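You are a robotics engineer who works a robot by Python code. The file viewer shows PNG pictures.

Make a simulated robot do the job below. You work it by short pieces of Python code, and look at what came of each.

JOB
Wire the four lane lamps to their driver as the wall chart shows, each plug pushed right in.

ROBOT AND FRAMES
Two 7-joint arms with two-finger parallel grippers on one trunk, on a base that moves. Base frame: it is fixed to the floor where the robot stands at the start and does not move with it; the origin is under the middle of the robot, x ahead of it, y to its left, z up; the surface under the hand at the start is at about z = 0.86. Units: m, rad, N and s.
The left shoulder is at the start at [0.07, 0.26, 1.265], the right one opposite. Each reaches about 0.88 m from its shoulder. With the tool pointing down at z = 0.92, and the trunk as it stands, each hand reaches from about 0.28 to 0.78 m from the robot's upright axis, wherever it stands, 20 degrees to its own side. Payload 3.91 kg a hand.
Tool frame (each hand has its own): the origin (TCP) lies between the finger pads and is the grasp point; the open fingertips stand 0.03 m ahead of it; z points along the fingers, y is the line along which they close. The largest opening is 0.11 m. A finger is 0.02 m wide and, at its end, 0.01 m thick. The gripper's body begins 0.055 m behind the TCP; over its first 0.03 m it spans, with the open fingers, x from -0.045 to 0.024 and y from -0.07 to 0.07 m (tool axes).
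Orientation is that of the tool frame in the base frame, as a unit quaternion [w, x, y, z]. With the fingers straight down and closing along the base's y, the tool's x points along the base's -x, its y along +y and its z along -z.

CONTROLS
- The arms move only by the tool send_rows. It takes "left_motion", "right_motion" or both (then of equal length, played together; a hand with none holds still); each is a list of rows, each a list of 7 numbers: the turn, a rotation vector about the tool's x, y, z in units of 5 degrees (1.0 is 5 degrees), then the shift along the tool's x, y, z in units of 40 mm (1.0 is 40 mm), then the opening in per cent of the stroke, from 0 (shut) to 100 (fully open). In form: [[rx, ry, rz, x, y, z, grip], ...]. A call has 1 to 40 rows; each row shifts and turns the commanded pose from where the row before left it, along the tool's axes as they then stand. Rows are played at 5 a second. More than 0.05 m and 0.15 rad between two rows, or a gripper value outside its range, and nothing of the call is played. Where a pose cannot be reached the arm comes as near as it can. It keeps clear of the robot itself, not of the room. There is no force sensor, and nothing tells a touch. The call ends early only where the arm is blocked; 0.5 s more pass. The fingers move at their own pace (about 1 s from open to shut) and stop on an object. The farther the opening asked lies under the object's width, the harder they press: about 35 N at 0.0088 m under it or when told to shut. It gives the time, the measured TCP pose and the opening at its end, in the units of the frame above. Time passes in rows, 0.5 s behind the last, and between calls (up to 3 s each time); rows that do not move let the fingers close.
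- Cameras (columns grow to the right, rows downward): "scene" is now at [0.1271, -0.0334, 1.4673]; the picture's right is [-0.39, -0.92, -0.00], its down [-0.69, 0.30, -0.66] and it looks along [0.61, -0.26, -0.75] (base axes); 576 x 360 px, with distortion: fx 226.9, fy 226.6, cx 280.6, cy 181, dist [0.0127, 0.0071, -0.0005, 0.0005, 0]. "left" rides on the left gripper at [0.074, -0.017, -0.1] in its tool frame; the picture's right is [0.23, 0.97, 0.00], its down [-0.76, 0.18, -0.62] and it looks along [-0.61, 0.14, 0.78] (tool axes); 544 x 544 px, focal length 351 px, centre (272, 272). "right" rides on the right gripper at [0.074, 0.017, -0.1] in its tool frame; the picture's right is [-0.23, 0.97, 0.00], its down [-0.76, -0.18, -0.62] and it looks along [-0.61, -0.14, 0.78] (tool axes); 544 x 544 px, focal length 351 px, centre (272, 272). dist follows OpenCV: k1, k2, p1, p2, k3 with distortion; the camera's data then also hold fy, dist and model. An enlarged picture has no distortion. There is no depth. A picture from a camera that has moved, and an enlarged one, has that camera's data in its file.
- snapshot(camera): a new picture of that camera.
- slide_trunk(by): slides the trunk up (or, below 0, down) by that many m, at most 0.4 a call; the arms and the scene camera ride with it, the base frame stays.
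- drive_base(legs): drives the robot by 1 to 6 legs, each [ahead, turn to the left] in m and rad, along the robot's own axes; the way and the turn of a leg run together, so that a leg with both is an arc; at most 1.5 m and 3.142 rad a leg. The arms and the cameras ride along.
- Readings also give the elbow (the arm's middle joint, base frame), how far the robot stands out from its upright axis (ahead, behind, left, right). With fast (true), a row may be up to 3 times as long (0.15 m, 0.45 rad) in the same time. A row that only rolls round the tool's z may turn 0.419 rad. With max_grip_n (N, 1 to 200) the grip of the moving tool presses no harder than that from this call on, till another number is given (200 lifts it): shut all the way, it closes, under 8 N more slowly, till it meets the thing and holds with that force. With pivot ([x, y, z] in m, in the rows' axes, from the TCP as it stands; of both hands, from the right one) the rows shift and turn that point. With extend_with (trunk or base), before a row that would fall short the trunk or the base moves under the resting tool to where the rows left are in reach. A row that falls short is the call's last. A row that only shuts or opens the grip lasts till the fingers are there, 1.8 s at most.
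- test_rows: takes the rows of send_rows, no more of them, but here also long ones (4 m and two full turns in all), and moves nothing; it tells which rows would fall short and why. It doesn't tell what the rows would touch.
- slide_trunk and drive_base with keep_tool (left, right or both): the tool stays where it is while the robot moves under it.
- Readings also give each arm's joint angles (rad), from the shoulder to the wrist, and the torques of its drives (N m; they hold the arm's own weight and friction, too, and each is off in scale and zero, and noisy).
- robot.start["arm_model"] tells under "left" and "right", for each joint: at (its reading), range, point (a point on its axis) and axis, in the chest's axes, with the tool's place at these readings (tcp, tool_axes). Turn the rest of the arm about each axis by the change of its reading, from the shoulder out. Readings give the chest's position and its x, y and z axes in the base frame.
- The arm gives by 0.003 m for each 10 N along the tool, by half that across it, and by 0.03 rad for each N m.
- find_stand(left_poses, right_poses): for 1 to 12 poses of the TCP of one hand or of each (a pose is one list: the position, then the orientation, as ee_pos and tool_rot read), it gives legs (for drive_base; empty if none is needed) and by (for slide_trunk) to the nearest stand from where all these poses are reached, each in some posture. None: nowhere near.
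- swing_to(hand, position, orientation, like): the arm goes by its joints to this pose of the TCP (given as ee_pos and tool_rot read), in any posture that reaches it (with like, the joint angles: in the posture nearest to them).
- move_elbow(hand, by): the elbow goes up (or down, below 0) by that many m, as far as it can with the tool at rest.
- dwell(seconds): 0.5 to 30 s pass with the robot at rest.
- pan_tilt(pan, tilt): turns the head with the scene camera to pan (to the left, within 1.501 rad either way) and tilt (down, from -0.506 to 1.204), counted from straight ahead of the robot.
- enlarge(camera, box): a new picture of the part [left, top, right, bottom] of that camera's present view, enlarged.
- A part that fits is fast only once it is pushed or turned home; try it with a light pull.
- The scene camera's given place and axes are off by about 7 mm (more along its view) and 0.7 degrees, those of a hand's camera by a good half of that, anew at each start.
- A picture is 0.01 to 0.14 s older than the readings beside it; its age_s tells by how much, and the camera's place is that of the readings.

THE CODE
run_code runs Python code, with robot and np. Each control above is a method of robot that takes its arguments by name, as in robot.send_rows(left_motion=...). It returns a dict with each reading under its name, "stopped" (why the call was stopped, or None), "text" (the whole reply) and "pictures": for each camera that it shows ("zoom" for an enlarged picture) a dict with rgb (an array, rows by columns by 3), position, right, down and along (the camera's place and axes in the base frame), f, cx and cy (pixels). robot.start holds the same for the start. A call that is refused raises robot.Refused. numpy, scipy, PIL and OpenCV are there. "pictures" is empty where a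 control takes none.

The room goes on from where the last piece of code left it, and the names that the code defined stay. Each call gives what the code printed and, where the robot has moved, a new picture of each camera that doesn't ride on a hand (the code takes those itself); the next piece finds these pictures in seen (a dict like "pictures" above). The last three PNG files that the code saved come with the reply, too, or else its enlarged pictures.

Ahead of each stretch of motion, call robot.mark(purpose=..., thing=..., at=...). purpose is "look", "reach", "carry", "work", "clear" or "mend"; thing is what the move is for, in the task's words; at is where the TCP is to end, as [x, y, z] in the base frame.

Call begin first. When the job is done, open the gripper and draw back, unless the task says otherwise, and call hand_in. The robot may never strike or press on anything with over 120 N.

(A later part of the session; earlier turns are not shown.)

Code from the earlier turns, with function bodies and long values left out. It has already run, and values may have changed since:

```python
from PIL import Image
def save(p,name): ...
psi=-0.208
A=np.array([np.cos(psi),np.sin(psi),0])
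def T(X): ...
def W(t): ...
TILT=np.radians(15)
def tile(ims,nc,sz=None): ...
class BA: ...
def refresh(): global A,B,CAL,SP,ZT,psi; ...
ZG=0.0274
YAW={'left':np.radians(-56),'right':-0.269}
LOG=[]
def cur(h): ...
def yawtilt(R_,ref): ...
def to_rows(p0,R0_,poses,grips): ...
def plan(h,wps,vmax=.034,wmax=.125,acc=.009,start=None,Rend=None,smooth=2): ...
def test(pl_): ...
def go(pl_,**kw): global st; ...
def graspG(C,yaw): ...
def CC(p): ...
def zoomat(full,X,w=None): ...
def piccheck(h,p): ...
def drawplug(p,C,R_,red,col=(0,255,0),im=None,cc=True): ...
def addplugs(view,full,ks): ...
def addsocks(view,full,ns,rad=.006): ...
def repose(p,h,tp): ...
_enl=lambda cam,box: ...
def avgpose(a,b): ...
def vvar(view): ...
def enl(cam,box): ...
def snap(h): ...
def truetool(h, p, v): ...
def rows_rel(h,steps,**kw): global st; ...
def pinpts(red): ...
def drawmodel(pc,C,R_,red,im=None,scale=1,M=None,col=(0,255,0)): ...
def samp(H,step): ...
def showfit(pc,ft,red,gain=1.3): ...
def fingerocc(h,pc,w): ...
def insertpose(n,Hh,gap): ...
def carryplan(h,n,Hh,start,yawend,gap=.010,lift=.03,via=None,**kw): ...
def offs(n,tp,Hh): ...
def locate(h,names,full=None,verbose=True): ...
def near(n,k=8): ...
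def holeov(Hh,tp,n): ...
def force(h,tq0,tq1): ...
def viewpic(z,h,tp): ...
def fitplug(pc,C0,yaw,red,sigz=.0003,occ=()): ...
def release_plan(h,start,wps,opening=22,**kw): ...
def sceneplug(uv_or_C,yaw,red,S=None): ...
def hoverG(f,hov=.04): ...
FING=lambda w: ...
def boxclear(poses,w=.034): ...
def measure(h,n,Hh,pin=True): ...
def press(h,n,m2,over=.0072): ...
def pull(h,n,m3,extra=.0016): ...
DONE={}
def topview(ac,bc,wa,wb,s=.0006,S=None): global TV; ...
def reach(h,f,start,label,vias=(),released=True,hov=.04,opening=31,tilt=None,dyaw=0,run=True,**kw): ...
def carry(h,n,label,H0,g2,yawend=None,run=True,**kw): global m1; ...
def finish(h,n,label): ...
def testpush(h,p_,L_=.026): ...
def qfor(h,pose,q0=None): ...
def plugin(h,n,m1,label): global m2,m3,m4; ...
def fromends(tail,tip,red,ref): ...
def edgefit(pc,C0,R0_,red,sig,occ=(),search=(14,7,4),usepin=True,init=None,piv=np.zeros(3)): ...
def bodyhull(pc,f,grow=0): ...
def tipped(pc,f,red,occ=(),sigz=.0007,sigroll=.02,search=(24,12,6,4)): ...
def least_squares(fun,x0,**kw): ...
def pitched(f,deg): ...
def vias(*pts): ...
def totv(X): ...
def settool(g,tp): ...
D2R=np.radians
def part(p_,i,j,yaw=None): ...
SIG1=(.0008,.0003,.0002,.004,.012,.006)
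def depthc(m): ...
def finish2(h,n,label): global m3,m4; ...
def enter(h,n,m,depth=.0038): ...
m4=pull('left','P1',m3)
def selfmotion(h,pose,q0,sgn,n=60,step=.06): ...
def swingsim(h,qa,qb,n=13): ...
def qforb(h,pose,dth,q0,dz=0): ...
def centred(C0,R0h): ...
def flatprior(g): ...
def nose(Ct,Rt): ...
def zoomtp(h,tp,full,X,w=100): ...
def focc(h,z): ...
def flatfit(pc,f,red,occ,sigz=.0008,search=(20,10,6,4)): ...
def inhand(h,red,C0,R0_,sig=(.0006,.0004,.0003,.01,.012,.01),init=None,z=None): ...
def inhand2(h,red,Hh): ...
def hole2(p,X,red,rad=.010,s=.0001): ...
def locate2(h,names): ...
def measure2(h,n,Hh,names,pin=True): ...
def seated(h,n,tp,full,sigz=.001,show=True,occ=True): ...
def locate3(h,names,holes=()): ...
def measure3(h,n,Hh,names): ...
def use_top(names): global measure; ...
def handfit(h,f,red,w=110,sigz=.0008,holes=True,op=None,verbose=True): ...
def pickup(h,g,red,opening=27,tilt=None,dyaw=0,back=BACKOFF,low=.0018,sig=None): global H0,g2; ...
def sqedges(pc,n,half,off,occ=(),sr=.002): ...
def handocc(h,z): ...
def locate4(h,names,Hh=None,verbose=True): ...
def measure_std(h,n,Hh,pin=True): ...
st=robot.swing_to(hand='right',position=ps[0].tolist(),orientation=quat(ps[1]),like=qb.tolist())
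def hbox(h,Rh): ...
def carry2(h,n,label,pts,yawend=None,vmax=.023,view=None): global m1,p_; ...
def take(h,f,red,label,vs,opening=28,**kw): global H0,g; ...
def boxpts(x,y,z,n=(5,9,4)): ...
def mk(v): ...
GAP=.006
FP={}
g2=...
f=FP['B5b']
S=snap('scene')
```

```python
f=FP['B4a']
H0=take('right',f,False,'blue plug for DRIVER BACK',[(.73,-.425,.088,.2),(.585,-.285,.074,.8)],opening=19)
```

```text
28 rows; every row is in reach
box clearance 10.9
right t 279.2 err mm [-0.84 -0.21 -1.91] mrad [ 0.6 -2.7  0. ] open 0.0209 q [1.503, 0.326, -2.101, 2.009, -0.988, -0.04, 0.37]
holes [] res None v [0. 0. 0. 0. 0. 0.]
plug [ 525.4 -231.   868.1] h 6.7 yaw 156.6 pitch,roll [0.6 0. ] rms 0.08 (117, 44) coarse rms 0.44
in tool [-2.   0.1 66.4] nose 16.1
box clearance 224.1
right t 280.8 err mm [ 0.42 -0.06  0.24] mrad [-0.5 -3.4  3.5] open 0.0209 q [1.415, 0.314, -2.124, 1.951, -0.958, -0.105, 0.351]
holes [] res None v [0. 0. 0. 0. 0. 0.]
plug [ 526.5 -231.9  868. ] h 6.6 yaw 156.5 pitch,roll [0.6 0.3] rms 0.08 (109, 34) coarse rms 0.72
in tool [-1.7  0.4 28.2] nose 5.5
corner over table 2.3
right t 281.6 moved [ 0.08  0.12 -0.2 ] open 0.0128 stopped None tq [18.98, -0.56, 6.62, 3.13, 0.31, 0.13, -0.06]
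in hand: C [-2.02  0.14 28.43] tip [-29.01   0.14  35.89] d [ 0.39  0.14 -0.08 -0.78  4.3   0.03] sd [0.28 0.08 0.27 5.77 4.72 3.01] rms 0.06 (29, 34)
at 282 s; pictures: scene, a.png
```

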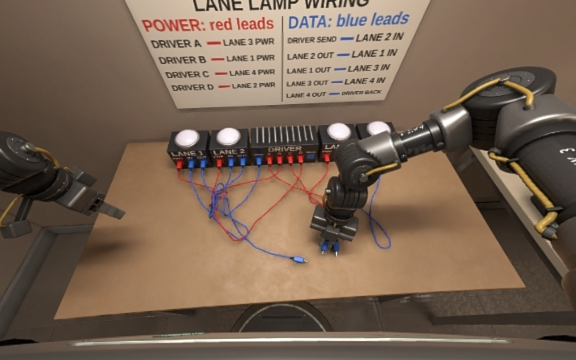

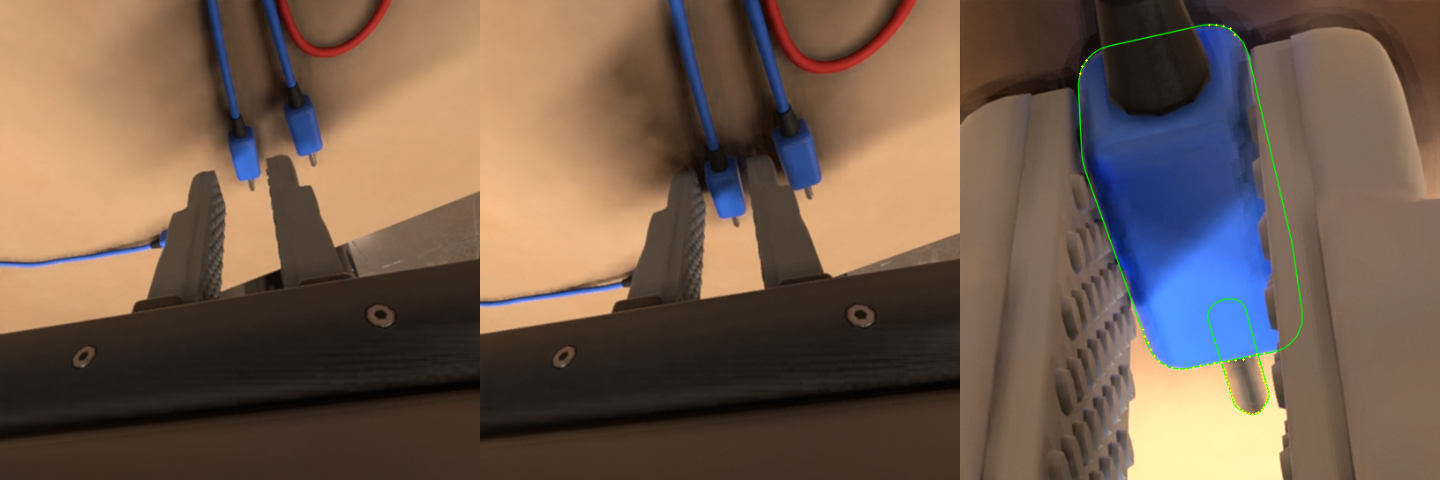

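```python
ok=carry2('right','BACK','DRIVER BACK',[(.548,-.215,.07,.2),(.65,-.21,.09,.68),(.75,-.228,.068,.98)],vmax=.021,view=(.62,-.30,.52,.7,.0007))
```

```text
30 rows, box clearance 25.1
with push: every row is in reach
right t 288.0 err mm [-1.27  0.21  1.02] mrad [ 4.3 -1.  -7.7] open 0.0128 q [1.421, 0.201, -1.899, 1.365, -1.07, -0.319, 2.662]
[23.6, -1.31, 7.41, 0.61, 0.54, -0.46, -0.03]
squares [('BACK', 4), ('D', 11), ('P3', 5), ('C', 24), ('I3', 36), ('B', 15), ('O3', 24)] holes ['I3'] med 0.02 v [-0.4  0.2  0.4  0.4  0.   2.3]
in hand: C [-2.2   0.26 28.53] tip [-29.2    0.39  35.97] d [ 0.2   0.12 -0.05 -0.1  -0.96  4.81] sd [0.19 0.07 0.18 3.93 5.38 3.12] rms 0.11 (29, 30)
tip - hole (a,b,z) mm [-5.67  1.11  1.2 ] yaw,pitch deg [0.63 0.23]
at 288 s; pictures: scene, a.png, b.png
```

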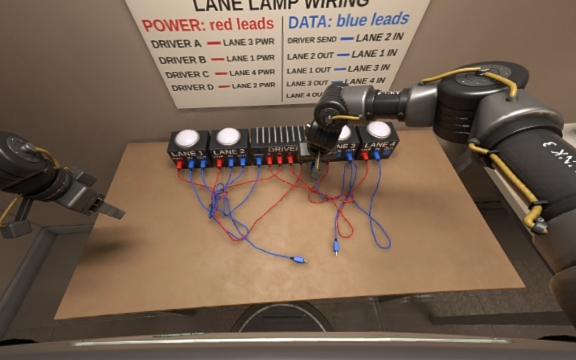

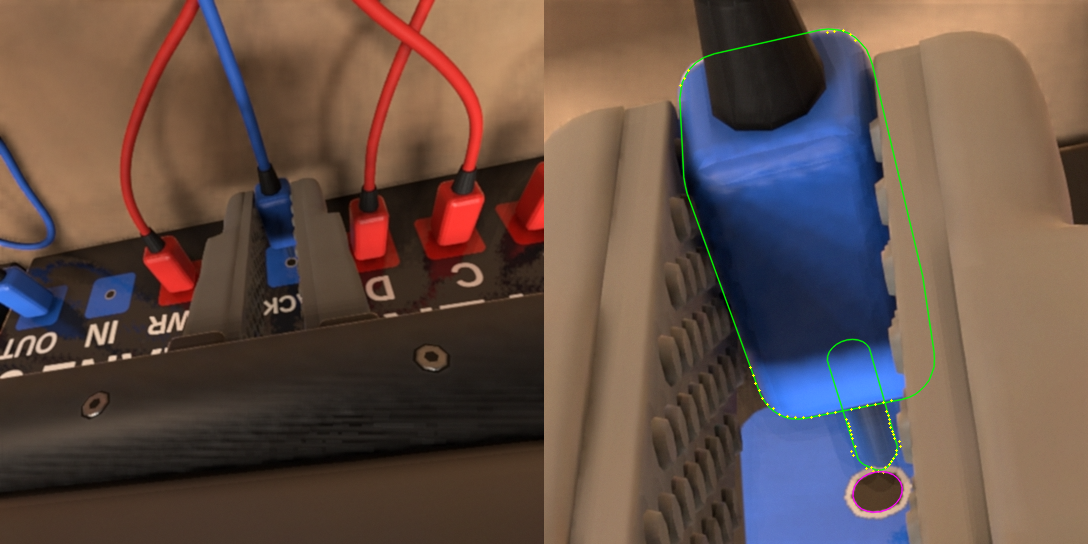

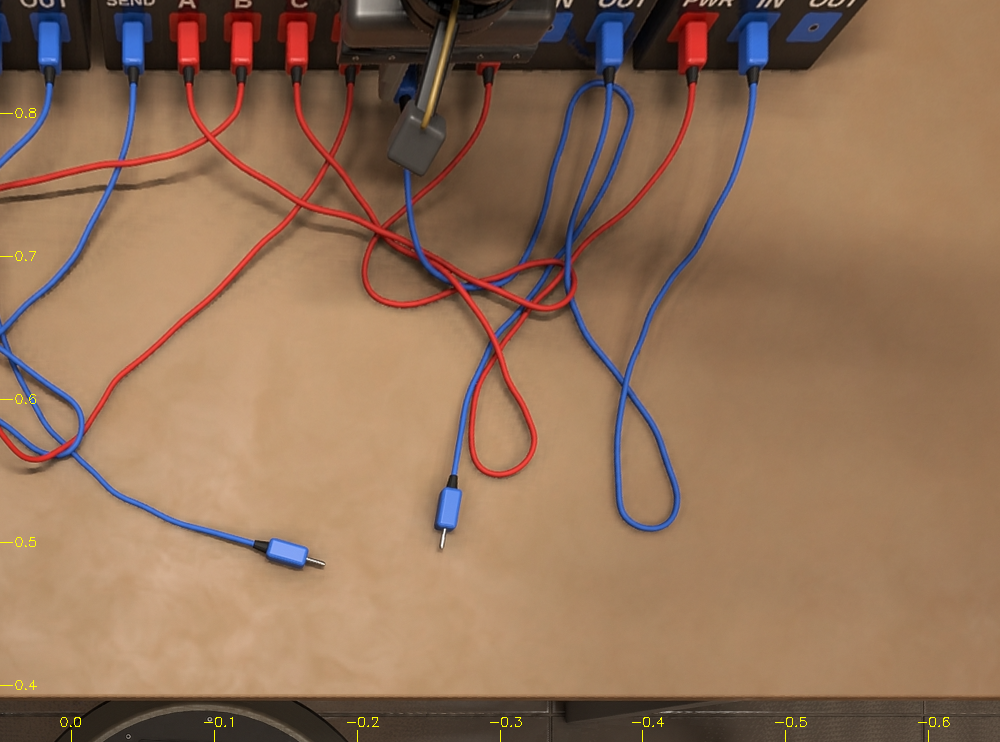

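```python
m=finish('right','BACK','DRIVER BACK')
S=snap('scene')
for n_ in ('B4b','B3a'):
    print(n_,end=' ');FP[n_]=sceneplug(FP[n_]['C'],FP[n_]['yaw'],False,S)
Image.fromarray(topview(0.68,-0.33,0.36,0.36,.0004,S=S)).save('b.png')
```

```text
right t 289.7 moved [10.37 -0.62 -1.6 ] open 0.0128 stopped None tq [26.64, -0.23, 8.62, -0.6, 0.85, -1.14, -0.09]
squares [('BACK', 4), ('D', 12), ('P3', 8), ('C', 24), ('I3', 36), ('O3', 24)] holes ['I3'] med 0.03 v [-0.4  1.  -1.   0.3  1.7  0.3]
slip [ 0.13 -0.1  -0.08 -0.12  1.24  1.37] rms 0.12 (28, 0)
tip - hole (a,b,z) mm [ 4.14 -0.12  0.16] yaw,pitch deg [ 0.41 -0.03]
force [ 3.2 -0.9  3.5]
right t 291.8 moved [10.39  0.2   1.7 ] open 0.0128 stopped None tq [31.97, 0.39, 10.19, -3.94, 3.87, -3.08, -0.21]
squares [('BACK', 3), ('D', 13), ('P3', 14), ('C', 24), ('I3', 34), ('O3', 18)] holes ['I3'] med 0.02 v [-0.1  0.2 -0.2  0.1  0.1  0.2]
slip [ 0.05 -0.03  0.03 -0.43 -0.35  0.56] rms 0.1 (26, 0)
tip - hole (a,b,z) mm [14.08  0.09  0.25] yaw,pitch deg [ 0.21 -0.67]
force [19.4  2.2  0.4]
depth along ray corrected 14.35
right t 292.9 moved [-1.04 -1.35 -0.7 ] open 0.0128 stopped None tq [23.27, -0.84, 7.22, 1.2, 0.46, -0.12, -0.13]
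squares [('BACK', 3), ('D', 13), ('P3', 13), ('C', 24), ('I3', 36), ('O3', 19)] holes ['I3'] med 0.03 v [-0.   0.6  0.4  0.2 -1.3  0.7]
slip [ 0.07 -0.04  0.03 -0.34 -0.25  0.25] rms 0.1 (26, 0)
tip - hole (a,b,z) mm [13.99  0.05  0.45] yaw,pitch deg [0.19 0.46]
force [-1.7 -0.2  0.5]
after pull 14.49
B4b plug [ 523.2 -262.6  868.2] h 6.9 yaw 172.6 pitch,roll [-0.8  1.5] rms 0.7 (121, 88) coarse rms 0.45
B3a plug [ 491.6 -150.7  868.3] h 7.0 yaw 254.1 pitch,roll [0.5 0.5] rms 0.53 (122, 77) coarse rms 0.45
at 293 s; pictures: scene, a.png, b.png
```

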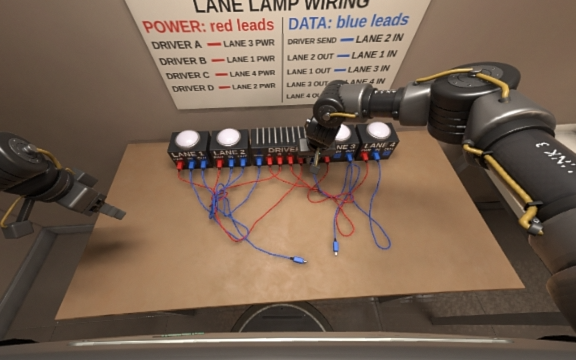

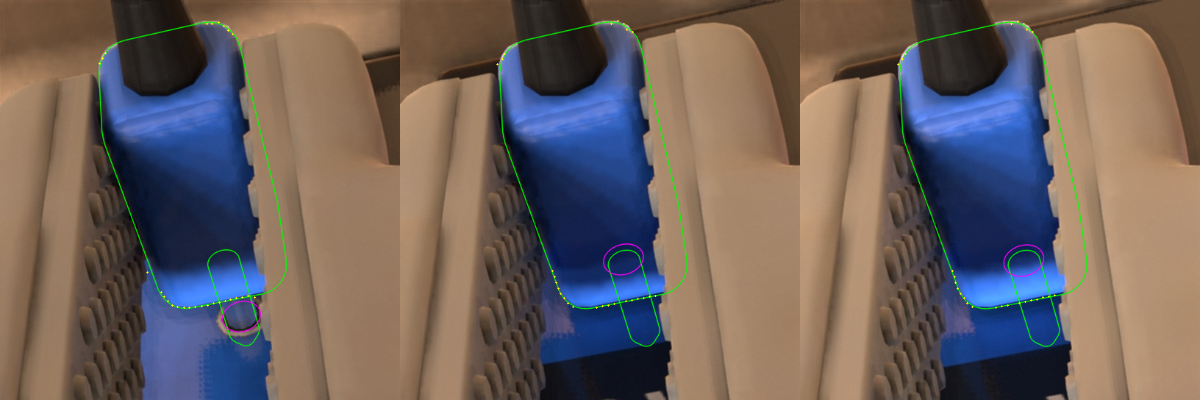

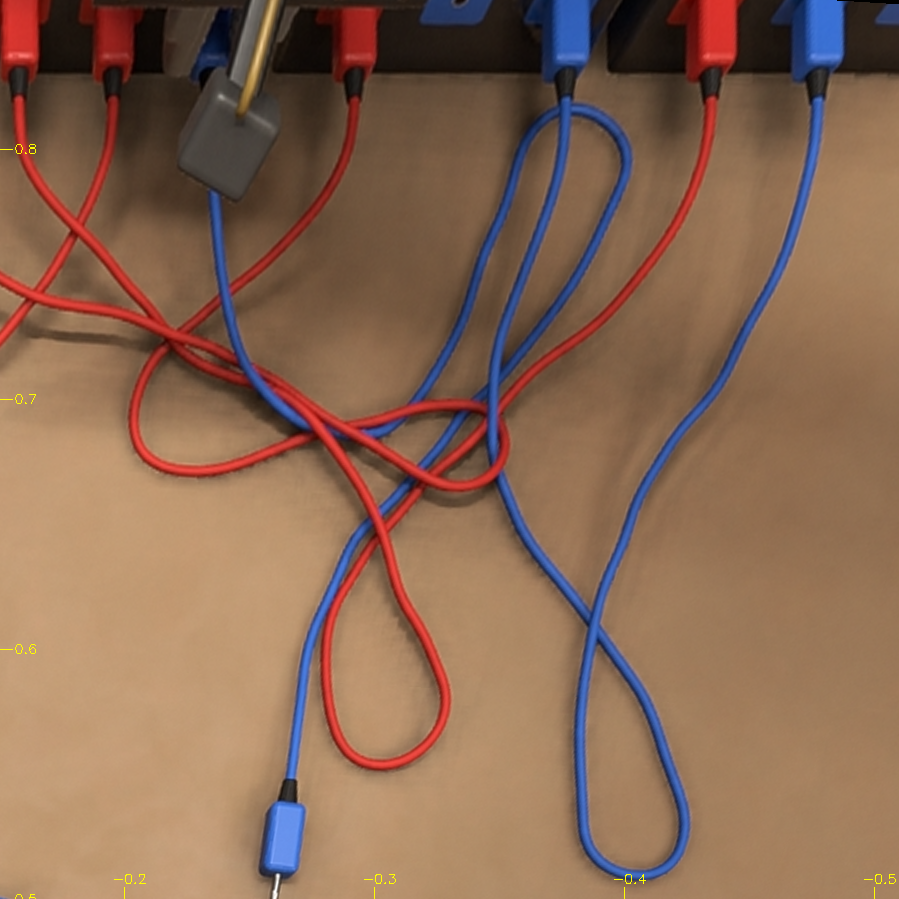

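```python
f=FP['B4b']
H0=take('right',f,False,'blue plug for LANE 4 OUT',[(.73,-.237,.09,.2),(.59,-.257,.076,.8)],opening=24)
```

```text
30 rows; every row is in reach
box clearance 9.5
right t 299.6 err mm [ 1.93 -0.1   1.86] mrad [-0.9 -2.6  1.4] open 0.0267 q [1.567, 0.314, -2.211, 2.007, -0.946, 0.003, 0.112]
holes [] res None v [0. 0. 0. 0. 0. 0.]
plug [ 524.3 -262.6  868.8] h 7.5 yaw 172.1 pitch,roll [0.6 0.4] rms 0.06 (117, 46) coarse rms 0.4
in tool [-2.8 -0.3 69.1] nose 17.7
box clearance 237.7
right t 301.1 err mm [-1.63 -1.75 -1.27] mrad [-0.2 -3.  -0.4] open 0.0267 q [1.443, 0.321, -2.194, 1.943, -0.962, -0.077, 0.065]
holes [] res None v [0. 0. 0. 0. 0. 0.]
plug [ 525.1 -263.4  868.8] h 7.4 yaw 172.1 pitch,roll [0.5 0.2] rms 0.06 (114, 34) coarse rms 0.44
in tool [-2.  -1.3 26.7] nose 5.4
corner over table 0.7
right t 301.9 moved [ 0.17  0.14 -0.1 ] open 0.013 stopped None tq [19.14, -0.59, 5.91, 3.16, 0.21, 0.1, -0.04]
in hand: C [-2.4   0.16 26.85] tip [-29.38   0.13  34.33] d [ 0.46  0.16 -0.06 -0.1   4.85 -0.9 ] sd [0.28 0.08 0.27 5.8  4.78 3.14] rms 0.08 (28, 34)
at 302 s; pictures: scene, a.png
```

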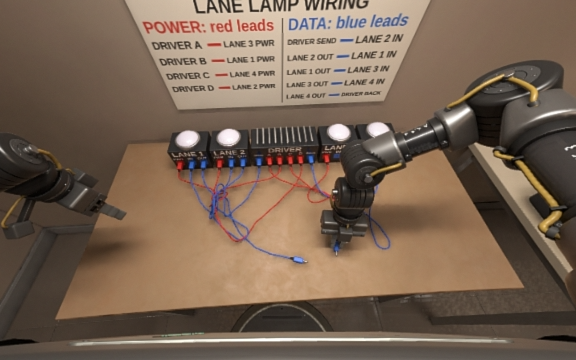

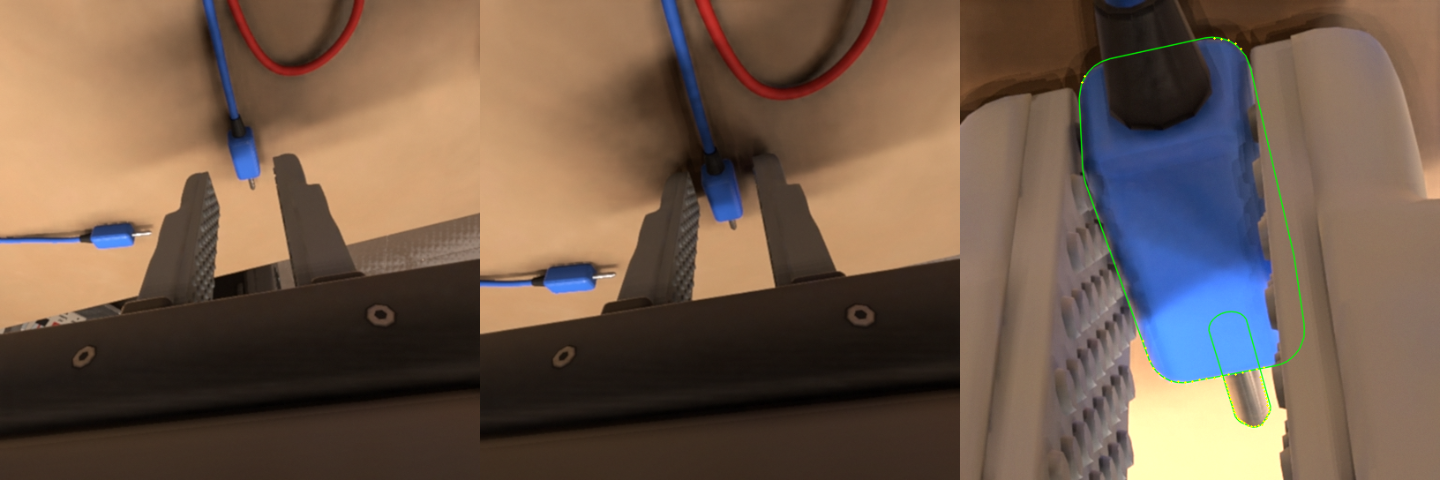

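```python
ok=carry2('right','O4','LANE 4 OUT',[(.548,-.272,.072,.2),(.645,-.35,.10,.68),(.742,-.482,.068,.98)],vmax=.021,view=(.62,-.33,.52,.7,.0007))
```

```text
33 rows, box clearance 24.9
with push: every row is in reach
right t 309.0 err mm [-2.52  0.34  0.64] mrad [ 1.5 -8.4 -7.1] open 0.013 q [1.449, 0.735, -1.962, 1.398, -0.862, -0.175, 2.166]
[21.37, 1.4, 7.3, -0.01, 0.71, -0.35, -0.11]
squares [('O4', 4), ('I4', 11), ('P4', 24)] holes [] med 0.03 v [ 0.9  1.5  0.6 -0.2  0.1  1.3]
in hand: C [-2.54  0.24 26.99] tip [-29.48   0.36  34.61] d [ 0.17  0.08 -0.09  0.52  5.25  5.22] sd [0.19 0.07 0.18 3.95 4.8  3.24] rms 0.1 (29, 34)
tip - hole (a,b,z) mm [-5.76  1.99  2.67] yaw,pitch deg [0.57 0.26]
at 309 s; pictures: scene, a.png, b.png
```

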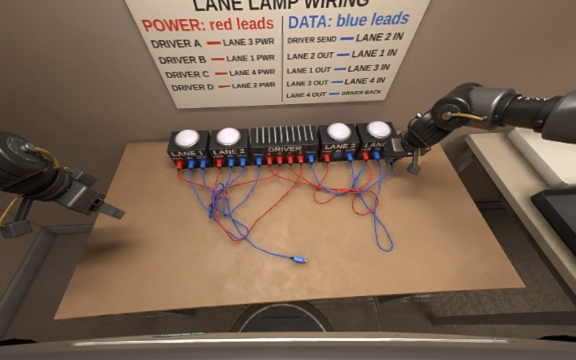

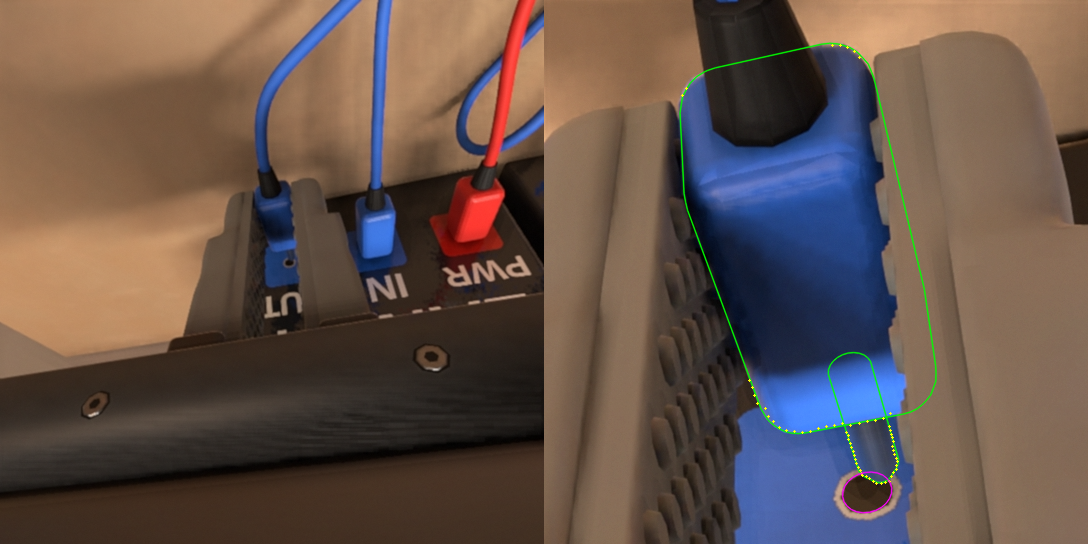

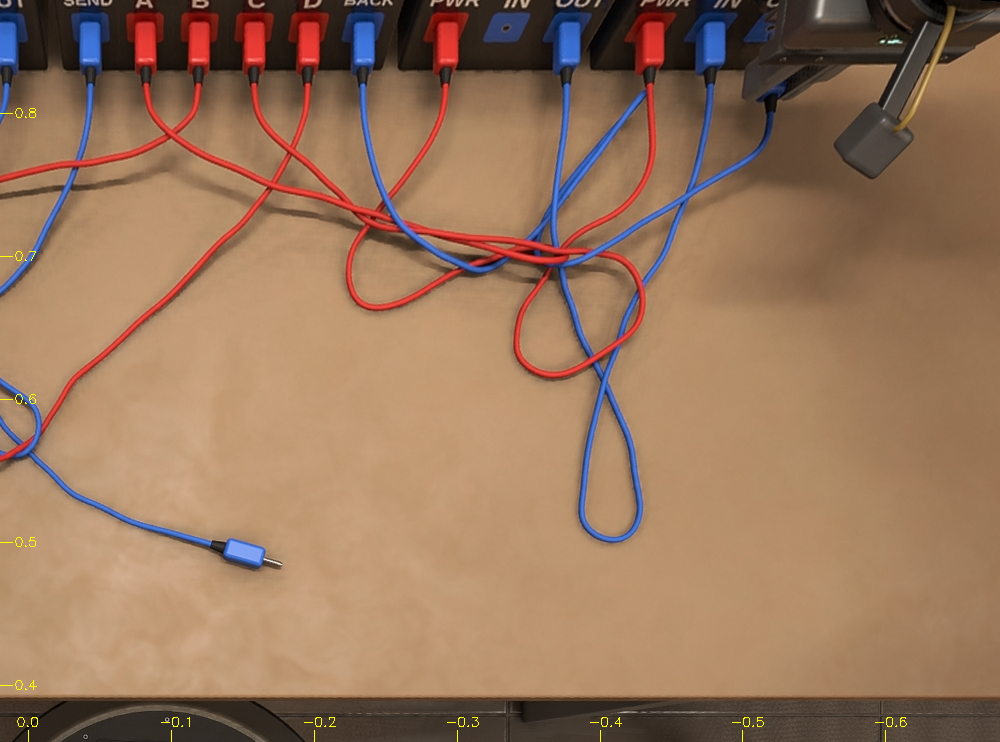

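```python
m=finish('right','O4','LANE 4 OUT')
S=snap('scene')
FP['B3a']=sceneplug(FP['B3a']['C'],FP['B3a']['yaw'],False,S)
Image.fromarray(topview(0.66,-0.14,0.44,0.84,.0007,S=S)).save('b.png')
```

```text
right t 310.5 moved [11.57 -0.97 -2.7 ] open 0.013 stopped None tq [23.27, 1.0, 8.1, -1.14, 1.09, -0.84, -0.12]
squares [('O4', 4), ('I4', 13), ('P4', 24)] holes [] med 0.03 v [-0.1  1.1 -0.5 -0.1  0.1  0.6]
slip [ 0.22  0.16 -0.04 -0.66  0.55  2.03] rms 0.1 (29, 0)
tip - hole (a,b,z) mm [ 3.98  0.32 -0.28] yaw,pitch deg [ 0.8 -0. ]
force [ 2.9 -1.   1. ]
right t 312.3 moved [10.52 -0.38  2.  ] open 0.013 stopped None tq [29.82, -1.09, 11.06, -3.8, 4.01, -2.17, -0.07]
squares [('O4', 3), ('I4', 15), ('P4', 24)] holes [] med 0.03 v [ 0.2  0.3 -1.2  0.2  0.1  0.8]
slip [ 0.22  0.02  0.02 -0.68 -0.29  1.58] rms 0.09 (26, 0)
tip - hole (a,b,z) mm [14.21  0.14  0.08] yaw,pitch deg [ 0.22 -0.8 ]
force [16.1 -1.4  1.9]
depth along ray corrected 14.3
right t 313.4 moved [-0.53  0.09 -0.5 ] open 0.013 stopped None tq [21.09, 1.26, 6.71, 0.84, -0.02, 0.08, -0.06]
squares [('O4', 3), ('I4', 15), ('P4', 24)] holes [] med 0.03 v [ 0.6  0.3 -0.5  0.3  0.   1. ]
slip [ 0.24 -0.01  0.03 -0.5  -0.39  0.97] rms 0.07 (28, 0)
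tip - hole (a,b,z) mm [14.19  0.09  0.28] yaw,pitch deg [0.08 0.1 ]
force [-4.2  0.6  2.2]
after pull 14.52
plug [ 491.7 -150.7  868.4] h 7.0 yaw 254.2 pitch,roll [0.5 0.4] rms 0.53 (122, 76) coarse rms 0.48
at 313 s; pictures: scene, a.png, b.png
```

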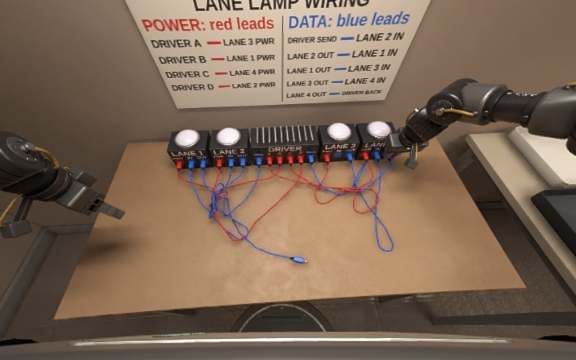

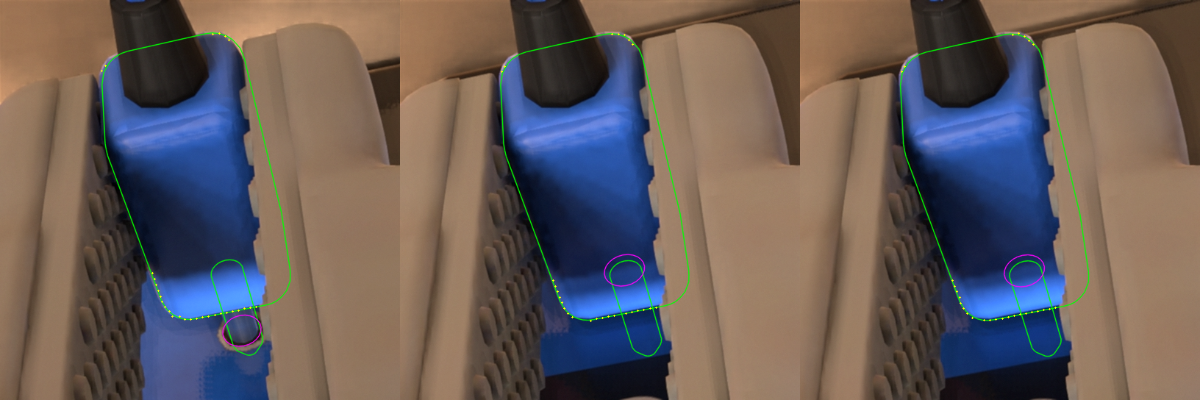

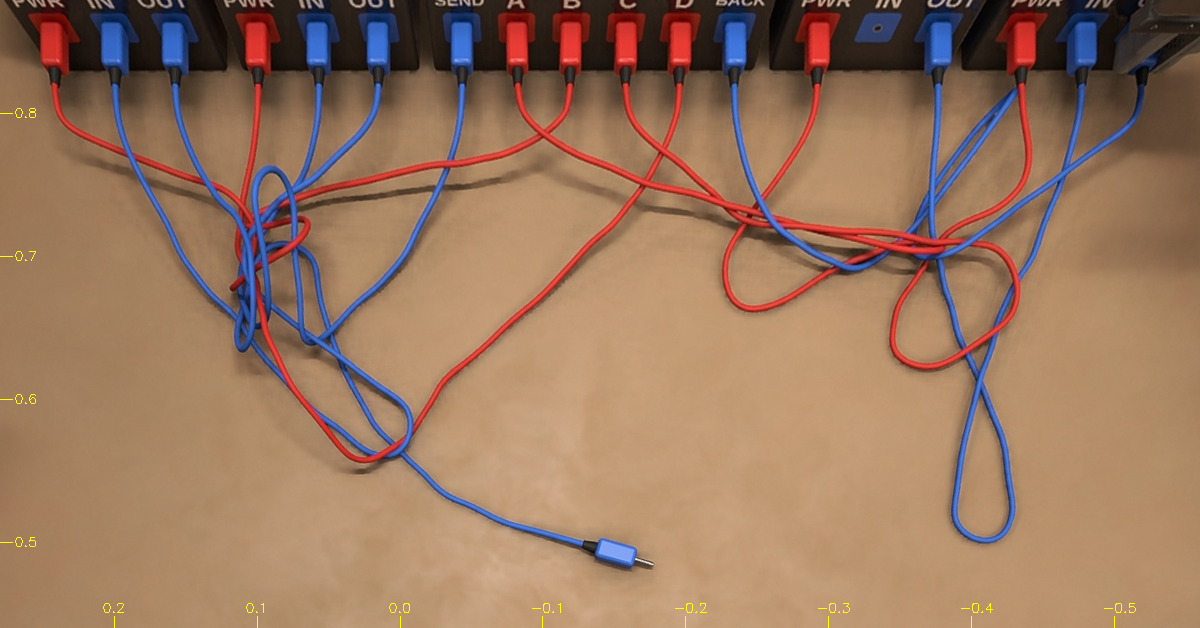

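```python
f=FP['B3a'];print(np.degrees(f['yaw']-psi))
p_=reach('right',f,m4['start'],'blue plug for LANE 3 IN',vias=[(.735,-.45,.092,.17),(.56,-.225,.078,.82)],opening=27,run=False,wmax=.14)
print(len(p_['rows']))
r_=robot.test_rows(right_motion=p_['rows'][:39]+[[0,0,0,0,0,1,27]]);print(r_['text'])
q0=None
for po in p_['poses'][::3]:
    q,e,m_=qfor('right',po,q0);q0=q
    print(np.round(T(po[0])-[0,0,ZT],3),np.round(np.degrees(np.array(yawtilt(po[1],psi+2.2))-[psi,0]),1),q,m_)
```

```text
254.2308358335718
38 rows; every row is in reach
box clearance 9.5
38
every row is in reach
[ 0.804 -0.497  0.07 ] [-0.2 15.9] [ 1.22  0.72 -1.48  1.25 -1.09 -0.31  1.95] 0.38
[ 0.778 -0.489  0.104] [ 7.8 15.8] [ 1.31  0.81 -1.56  1.45 -1.11 -0.27  1.95] 0.35
[ 0.744 -0.467  0.117] [31.2 15.8] [ 1.36  0.88 -1.63  1.61 -1.08 -0.17  1.65] 0.38
[ 0.716 -0.442  0.118] [54.7 15.7] [ 1.38  0.89 -1.67  1.69 -1.08 -0.09  1.32] 0.39
[ 0.692 -0.414  0.118] [78.2 15.6] [ 1.41  0.85 -1.72  1.73 -1.09  0.    1.  ] 0.38
[ 0.671 -0.385  0.117] [101.7  15.5] [ 1.46  0.78 -1.79  1.76 -1.11  0.07  0.7 ] 0.35
[ 0.65  -0.353  0.115] [125.2  15.4] [ 1.5   0.68 -1.87  1.78 -1.13  0.12  0.42] 0.33
[ 0.63  -0.319  0.113] [148.7  15.4] [ 1.54  0.55 -1.94  1.81 -1.15  0.15  0.16] 0.31
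[ 0.608 -0.282  0.11 ] [172.3  15.3] [ 1.56  0.4  -2.    1.85 -1.17  0.15 -0.07] 0.3
[ 0.582 -0.244  0.107] [195.8  15.2] [ 1.58  0.23 -2.05  1.89 -1.18  0.12 -0.27] 0.29
[ 0.551 -0.202  0.101] [219.3  15.1] [ 1.59  0.04 -2.09  1.93 -1.19  0.08 -0.46] 0.27
[ 0.516 -0.155  0.083] [242.8  15. ] [ 1.54 -0.17 -2.11  1.92 -1.23  0.   -0.65] 0.23
[ 0.497 -0.131  0.072] [254.2  15. ] [ 1.5  -0.28 -2.12  1.9  -1.27 -0.04 -0.76] 0.13
at 313 s; pictures: scene
```

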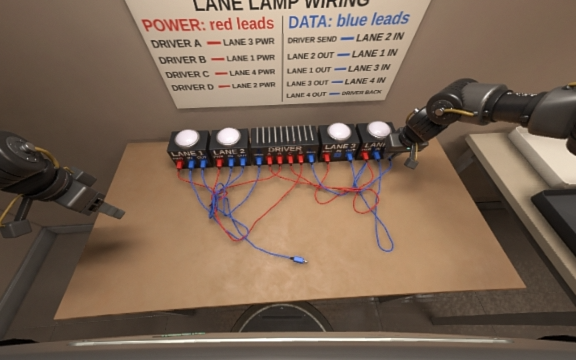

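```python
H0=take('right',f,False,'blue plug for LANE 3 IN',[(.735,-.45,.092,.17),(.56,-.225,.078,.82)],opening=27,wmax=.14)
```

```text
38 rows; every row is in reach
box clearance 9.5
right t 321.7 err mm [-1.09 -0.35  0.44] mrad [ 2.4 -3.5 -1.6] open 0.0288 q [1.548, -0.302, -2.169, 1.915, -1.194, -0.012, -0.742]
holes [] res None v [0. 0. 0. 0. 0. 0.]
plug [ 492.5 -149.5  868.8] h 7.4 yaw 253.6 pitch,roll [0.5 0.5] rms 0.06 (118, 47) coarse rms 0.39
in tool [ 0.1  1.3 67.5] nose 14.5
box clearance 255.6
right t 323.3 err mm [-1.21 -1.7  -1.16] mrad [-2.3  6.2 -1.1] open 0.0288 q [1.422, -0.267, -2.206, 1.845, -1.218, -0.117, -0.798]
holes [] res None v [0. 0. 0. 0. 0. 0.]
plug [ 492.9 -150.5  868.1] h 6.7 yaw 253.7 pitch,roll [0.5 0.3] rms 0.06 (112, 34) coarse rms 0.64
in tool [-1.6  0.9 27.4] nose 5.3
corner over table 1.6
right t 324.0 moved [ 0.17  0.14 -0.1 ] open 0.0127 stopped None tq [16.5, -2.28, 5.98, 2.65, -0.25, 0.02, -0.05]
in hand: C [-1.75  0.13 27.51] tip [-28.8   -0.01  34.72] d [ 0.13  0.13 -0.06 -0.46  3.01 -4.98] sd [0.28 0.07 0.27 5.81 4.81 3.16] rms 0.11 (28, 35)
at 324 s; pictures: scene, a.png
```

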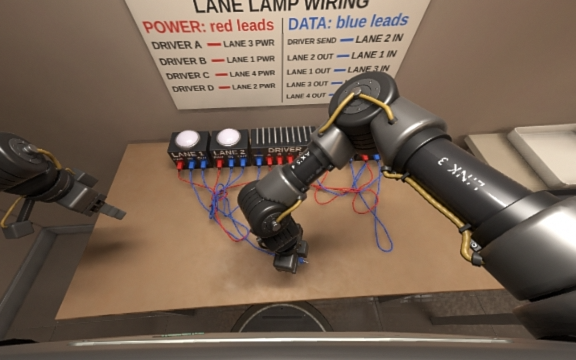

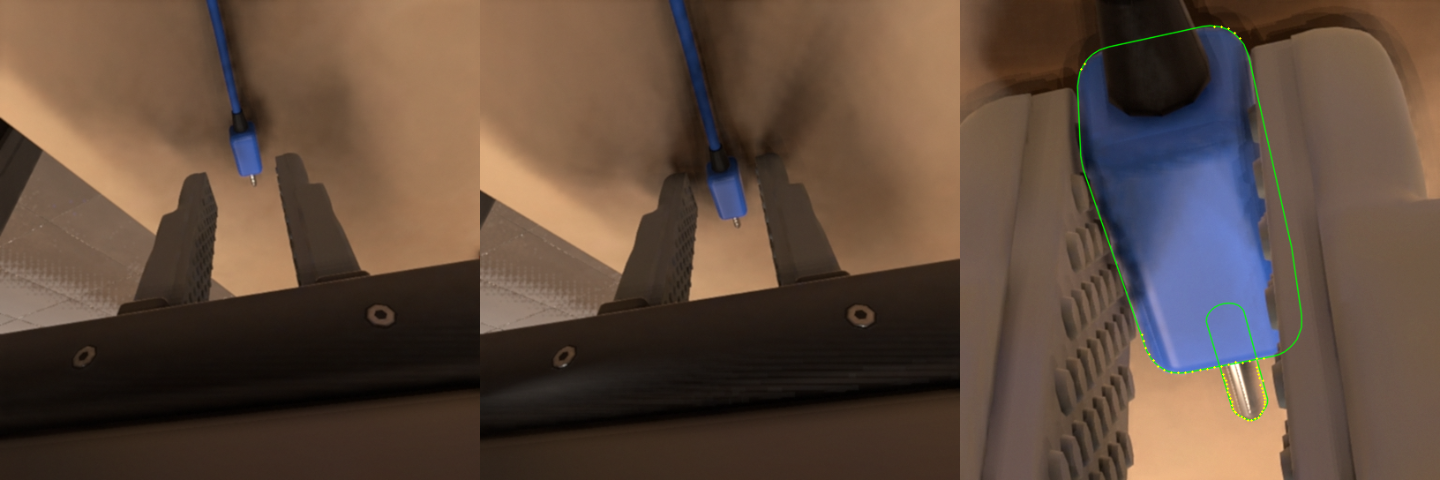

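```python
h='right'
s0=(g2['tp'][0]-[0,0,(g2['C'][2]-ZT-.0071)],g2['tp'][1])
G0=s0[0]+s0[1][:,2]*ZG;y0,t0=yawtilt(s0[1],YAW[h])
wp=lambda a,b,h_,y_,cap=.021:(W([a,b,ZT+h_]),psi+D2R(y_),TILT,0,cap)
p_=plan(h,[(G0+[0,0,.018],y0,t0,0,.015),wp(.518,-.14,.078,220),wp(.60,-.15,.105,105),wp(.675,-.195,.092,25),wp(.725,-.275,.076,2,.014)],start=s0,vmax=.021,acc=.007,wmax=.14)
r_=test(p_);print(boxclear(p_['poses'],.014).min())
if len(p_['rows'])>40:
    rr=p_['rows'];print(len(rr))
    sub=p_['poses'][1::2]+([p_['poses'][-1]] if len(p_['poses'])%2 else [])
    r_=robot.test_rows(right_motion=to_rows(s0[0],s0[1],sub,[0]*len(sub)));print(r_['text'])
```

```text
40 rows; every row is in reach
95.4
at 324 s; pictures: scene
```

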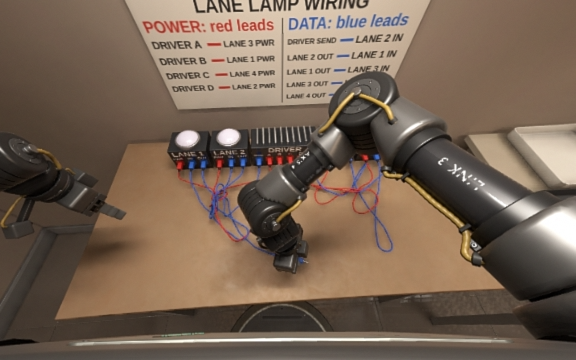

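```python
robot.mark(purpose='carry',thing='blue plug to LANE 3 IN',at=insertpose('I3',H0,GAP)[0].tolist())
go(p_);print(st['right_joint torques'])
S=snap('scene')
Image.fromarray(topview(0.69,-0.05,0.34,0.64,.0005,S=S)).save('b.png')
save(snap('right'),'a.png')
```

```text
right t 332.5 err mm [ 0.05  2.24 -0.72] mrad [-1.2  4.2 -2.6] open 0.0127 q [1.442, 0.407, -1.822, 1.766, -1.21, -0.419, 2.803]
[21.3, 0.71, 7.95, 1.37, 0.29, -0.32, -0.1]
at 333 s; pictures: scene, b.png, a.png
```

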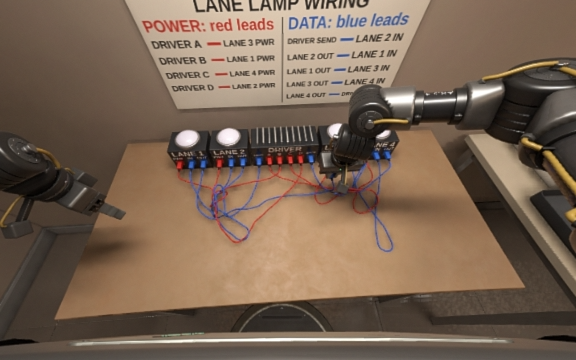

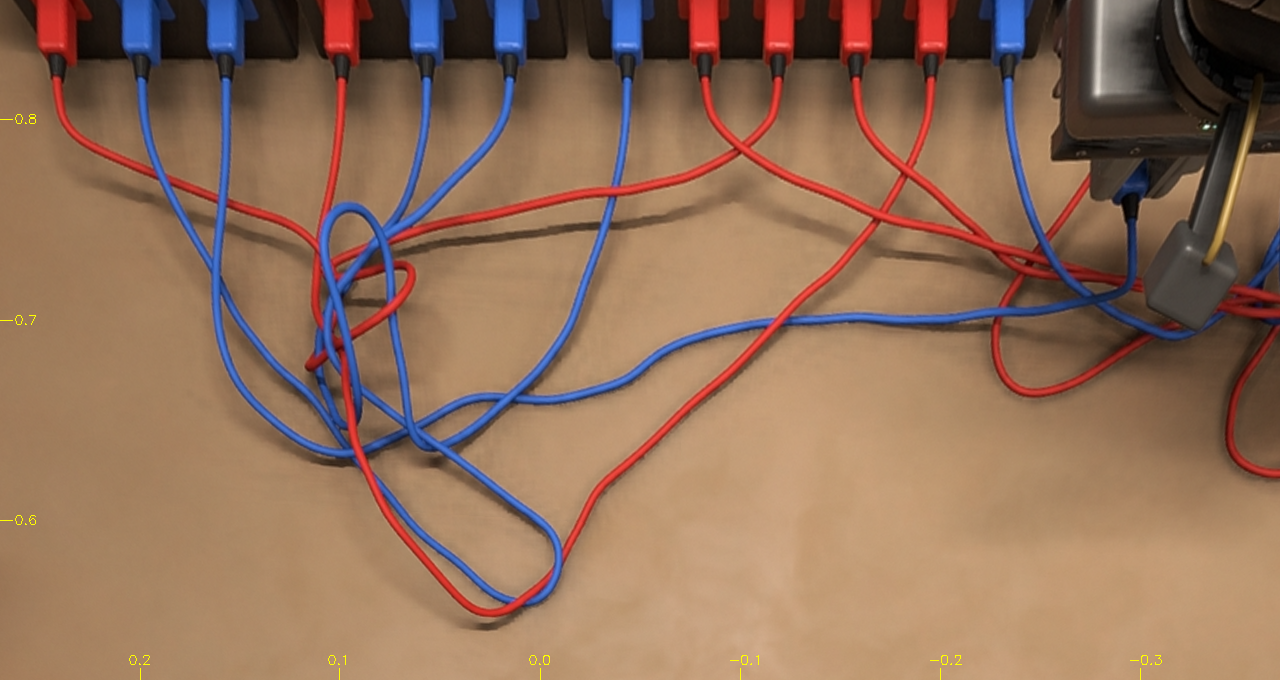

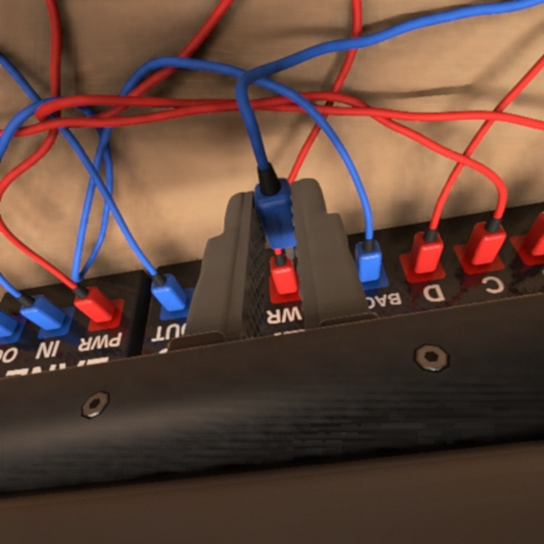

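```python
n='I3';H0=inhand(h,False,H0['C'],H0['R'],sig=SIG1)
pe,Re=insertpose(n,H0,GAP);Ge=pe+Re[:,2]*ZG;ye,te=yawtilt(Re,psi)
start=avgpose(cur(h),(LOG[-1][1],LOG[-1][2]))
p_=plan(h,[(W([.752,-.316,ZT+.062]),ye,te,0,.018),(Ge-A*.012+[0,0,.002],ye,te,0,.016),(Ge,ye,te,0,.008)],start=start,Rend=Re,vmax=.02,acc=.007)
print(len(p_['rows']),boxclear(p_['poses'],.014).min())
if testpush(h,p_):
    go(p_);print(st[h+'_joint torques'])
    m1=measure(h,n,H0);Image.fromarray(tile([m1['full']['rgb'],m1['im']],2)).save('a.png')
    Image.fromarray(topview(0.69,-0.05,0.34,0.64,.0006)).save('b.png')
```

```text
in hand: C [-1.83  0.25 27.54] tip [-28.84   0.39  34.91] d [ 0.09  0.12 -0.01  0.26  5.71 10.22] sd [0.19 0.07 0.18 3.93 4.81 2.93] rms 0.06 (30, 35)
9 24.3
with push: every row is in reach
right t 335.0 err mm [ 1.33  1.71 -0.71] mrad [ 0.2 -0.1  3.1] open 0.0127 q [1.388, 0.421, -1.848, 1.424, -1.037, -0.33, 2.489]
[23.21, 0.4, 7.75, 1.34, 0.45, -0.4, -0.06]
squares [('I3', 4), ('P3', 12), ('P4', 24), ('BACK', 21), ('I4', 24)] holes [] med 0.03 v [-0.4  1.1 -0.5  0.4  0.6  1.7]
in hand: C [-1.79  0.11 27.5 ] tip [-28.8    0.44  34.89] d [-0.05 -0.13  0.03  0.48  0.94  6.48] sd [0.19 0.07 0.18 3.94 5.27 3.3 ] rms 0.13 (29, 34)
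tip - hole (a,b,z) mm [-4.82  1.09  0.18] yaw,pitch deg [ 0.51 -0.02]
at 335 s; pictures: scene, a.png, b.png
```

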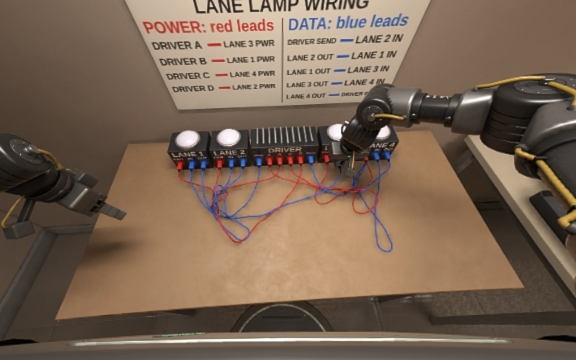

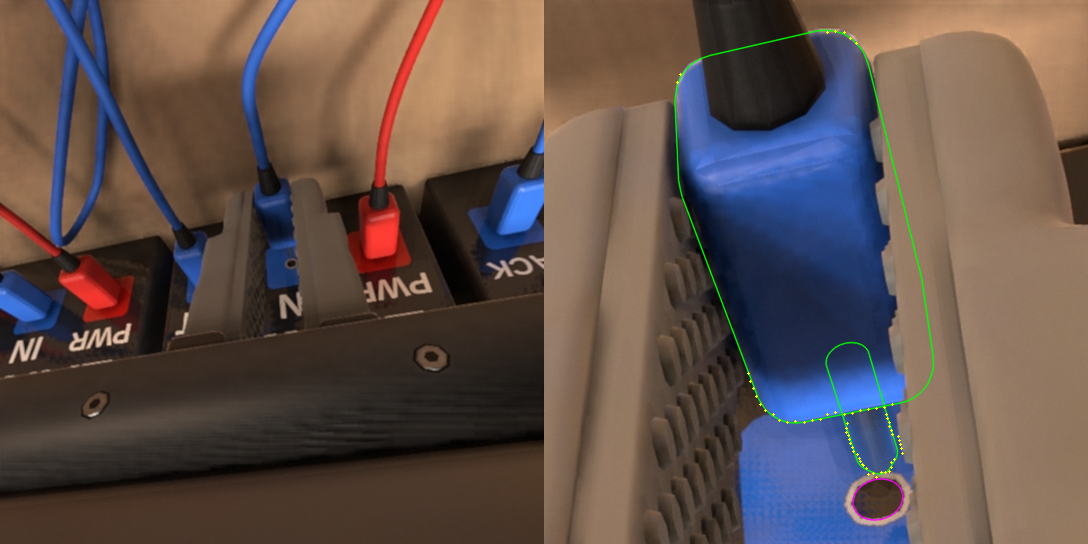

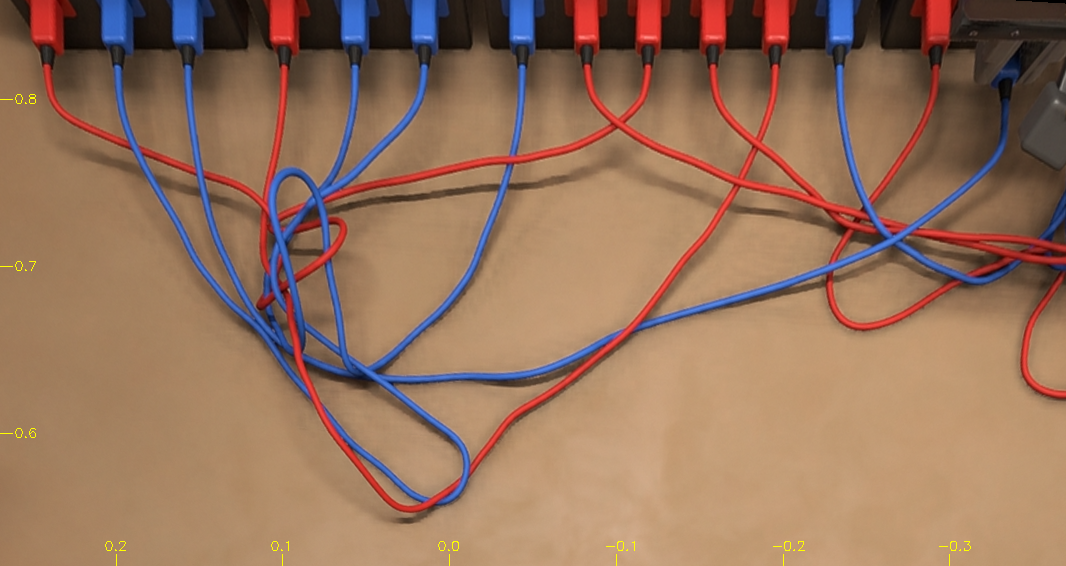

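```python
m=finish('right','I3','LANE 3 IN')
S=snap('scene')
Image.fromarray(topview(0.68,-0.14,0.40,0.84,.0007,S=S)).save('b.png')
print(sorted(DONE),len(DONE))
```

```text
right t 336.4 moved [ 8.42 -1.55  1.  ] open 0.0127 stopped None tq [25.33, 0.35, 8.24, -0.01, 0.82, -0.81, -0.1]
squares [('I3', 4), ('P3', 13), ('P4', 24), ('BACK', 19), ('I4', 23)] holes [] med 0.03 v [-0.6  0.4 -0.3  0.5  0.4  2.4]
slip [ 0.12  0.09 -0.04 -0.18  0.6   0.92] rms 0.11 (30, 0)
tip - hole (a,b,z) mm [ 3.31  0.27 -0.09] yaw,pitch deg [ 0.6  -0.31]
force [ 3.4 -0.6  0.7]
right t 338.3 moved [10.15 -0.56 -0.2 ] open 0.0127 stopped None tq [31.25, 0.6, 10.57, -3.32, 3.02, -2.59, -0.12]
squares [('I3', 3), ('P3', 15), ('O3', 4), ('P4', 24), ('BACK', 17), ('I4', 18)] holes [] med 0.03 v [-0.4  1.1 -0.1  0.6  0.5  2.2]
slip [ 0.02 -0.01  0.07 -0.08 -0.81 -0.09] rms 0.08 (19, 0)
tip - hole (a,b,z) mm [14.15  0.22  0.03] yaw,pitch deg [ 0.64 -0.84]
force [16.6 -0.8  1.1]
depth along ray corrected 14.19
right t 339.3 moved [-0.55  0.19 -0.5 ] open 0.0127 stopped None tq [22.67, -0.09, 7.59, 2.71, -0.11, 0.36, -0.08]
squares [('I3', 3), ('P3', 15), ('O3', 4), ('P4', 24), ('BACK', 17), ('I4', 18)] holes [] med 0.03 v [0.3 0.6 0.5 0.7 2.2 0.5]
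slip [ 0.04 -0.01  0.08 -0.15 -0.95  0.1 ] rms 0.09 (24, 0)
tip - hole (a,b,z) mm [14.15  0.24  0.18] yaw,pitch deg [0.46 0.05]
force [-5.2  0.6  2.8]
after pull 14.34
['A', 'B', 'BACK', 'C', 'D', 'I1', 'I2', 'I3', 'I4', 'O1', 'O2', 'O3', 'O4', 'P1', 'P2', 'P3', 'P4', 'SEND'] 18
at 339 s; pictures: scene, a.png, b.png
```

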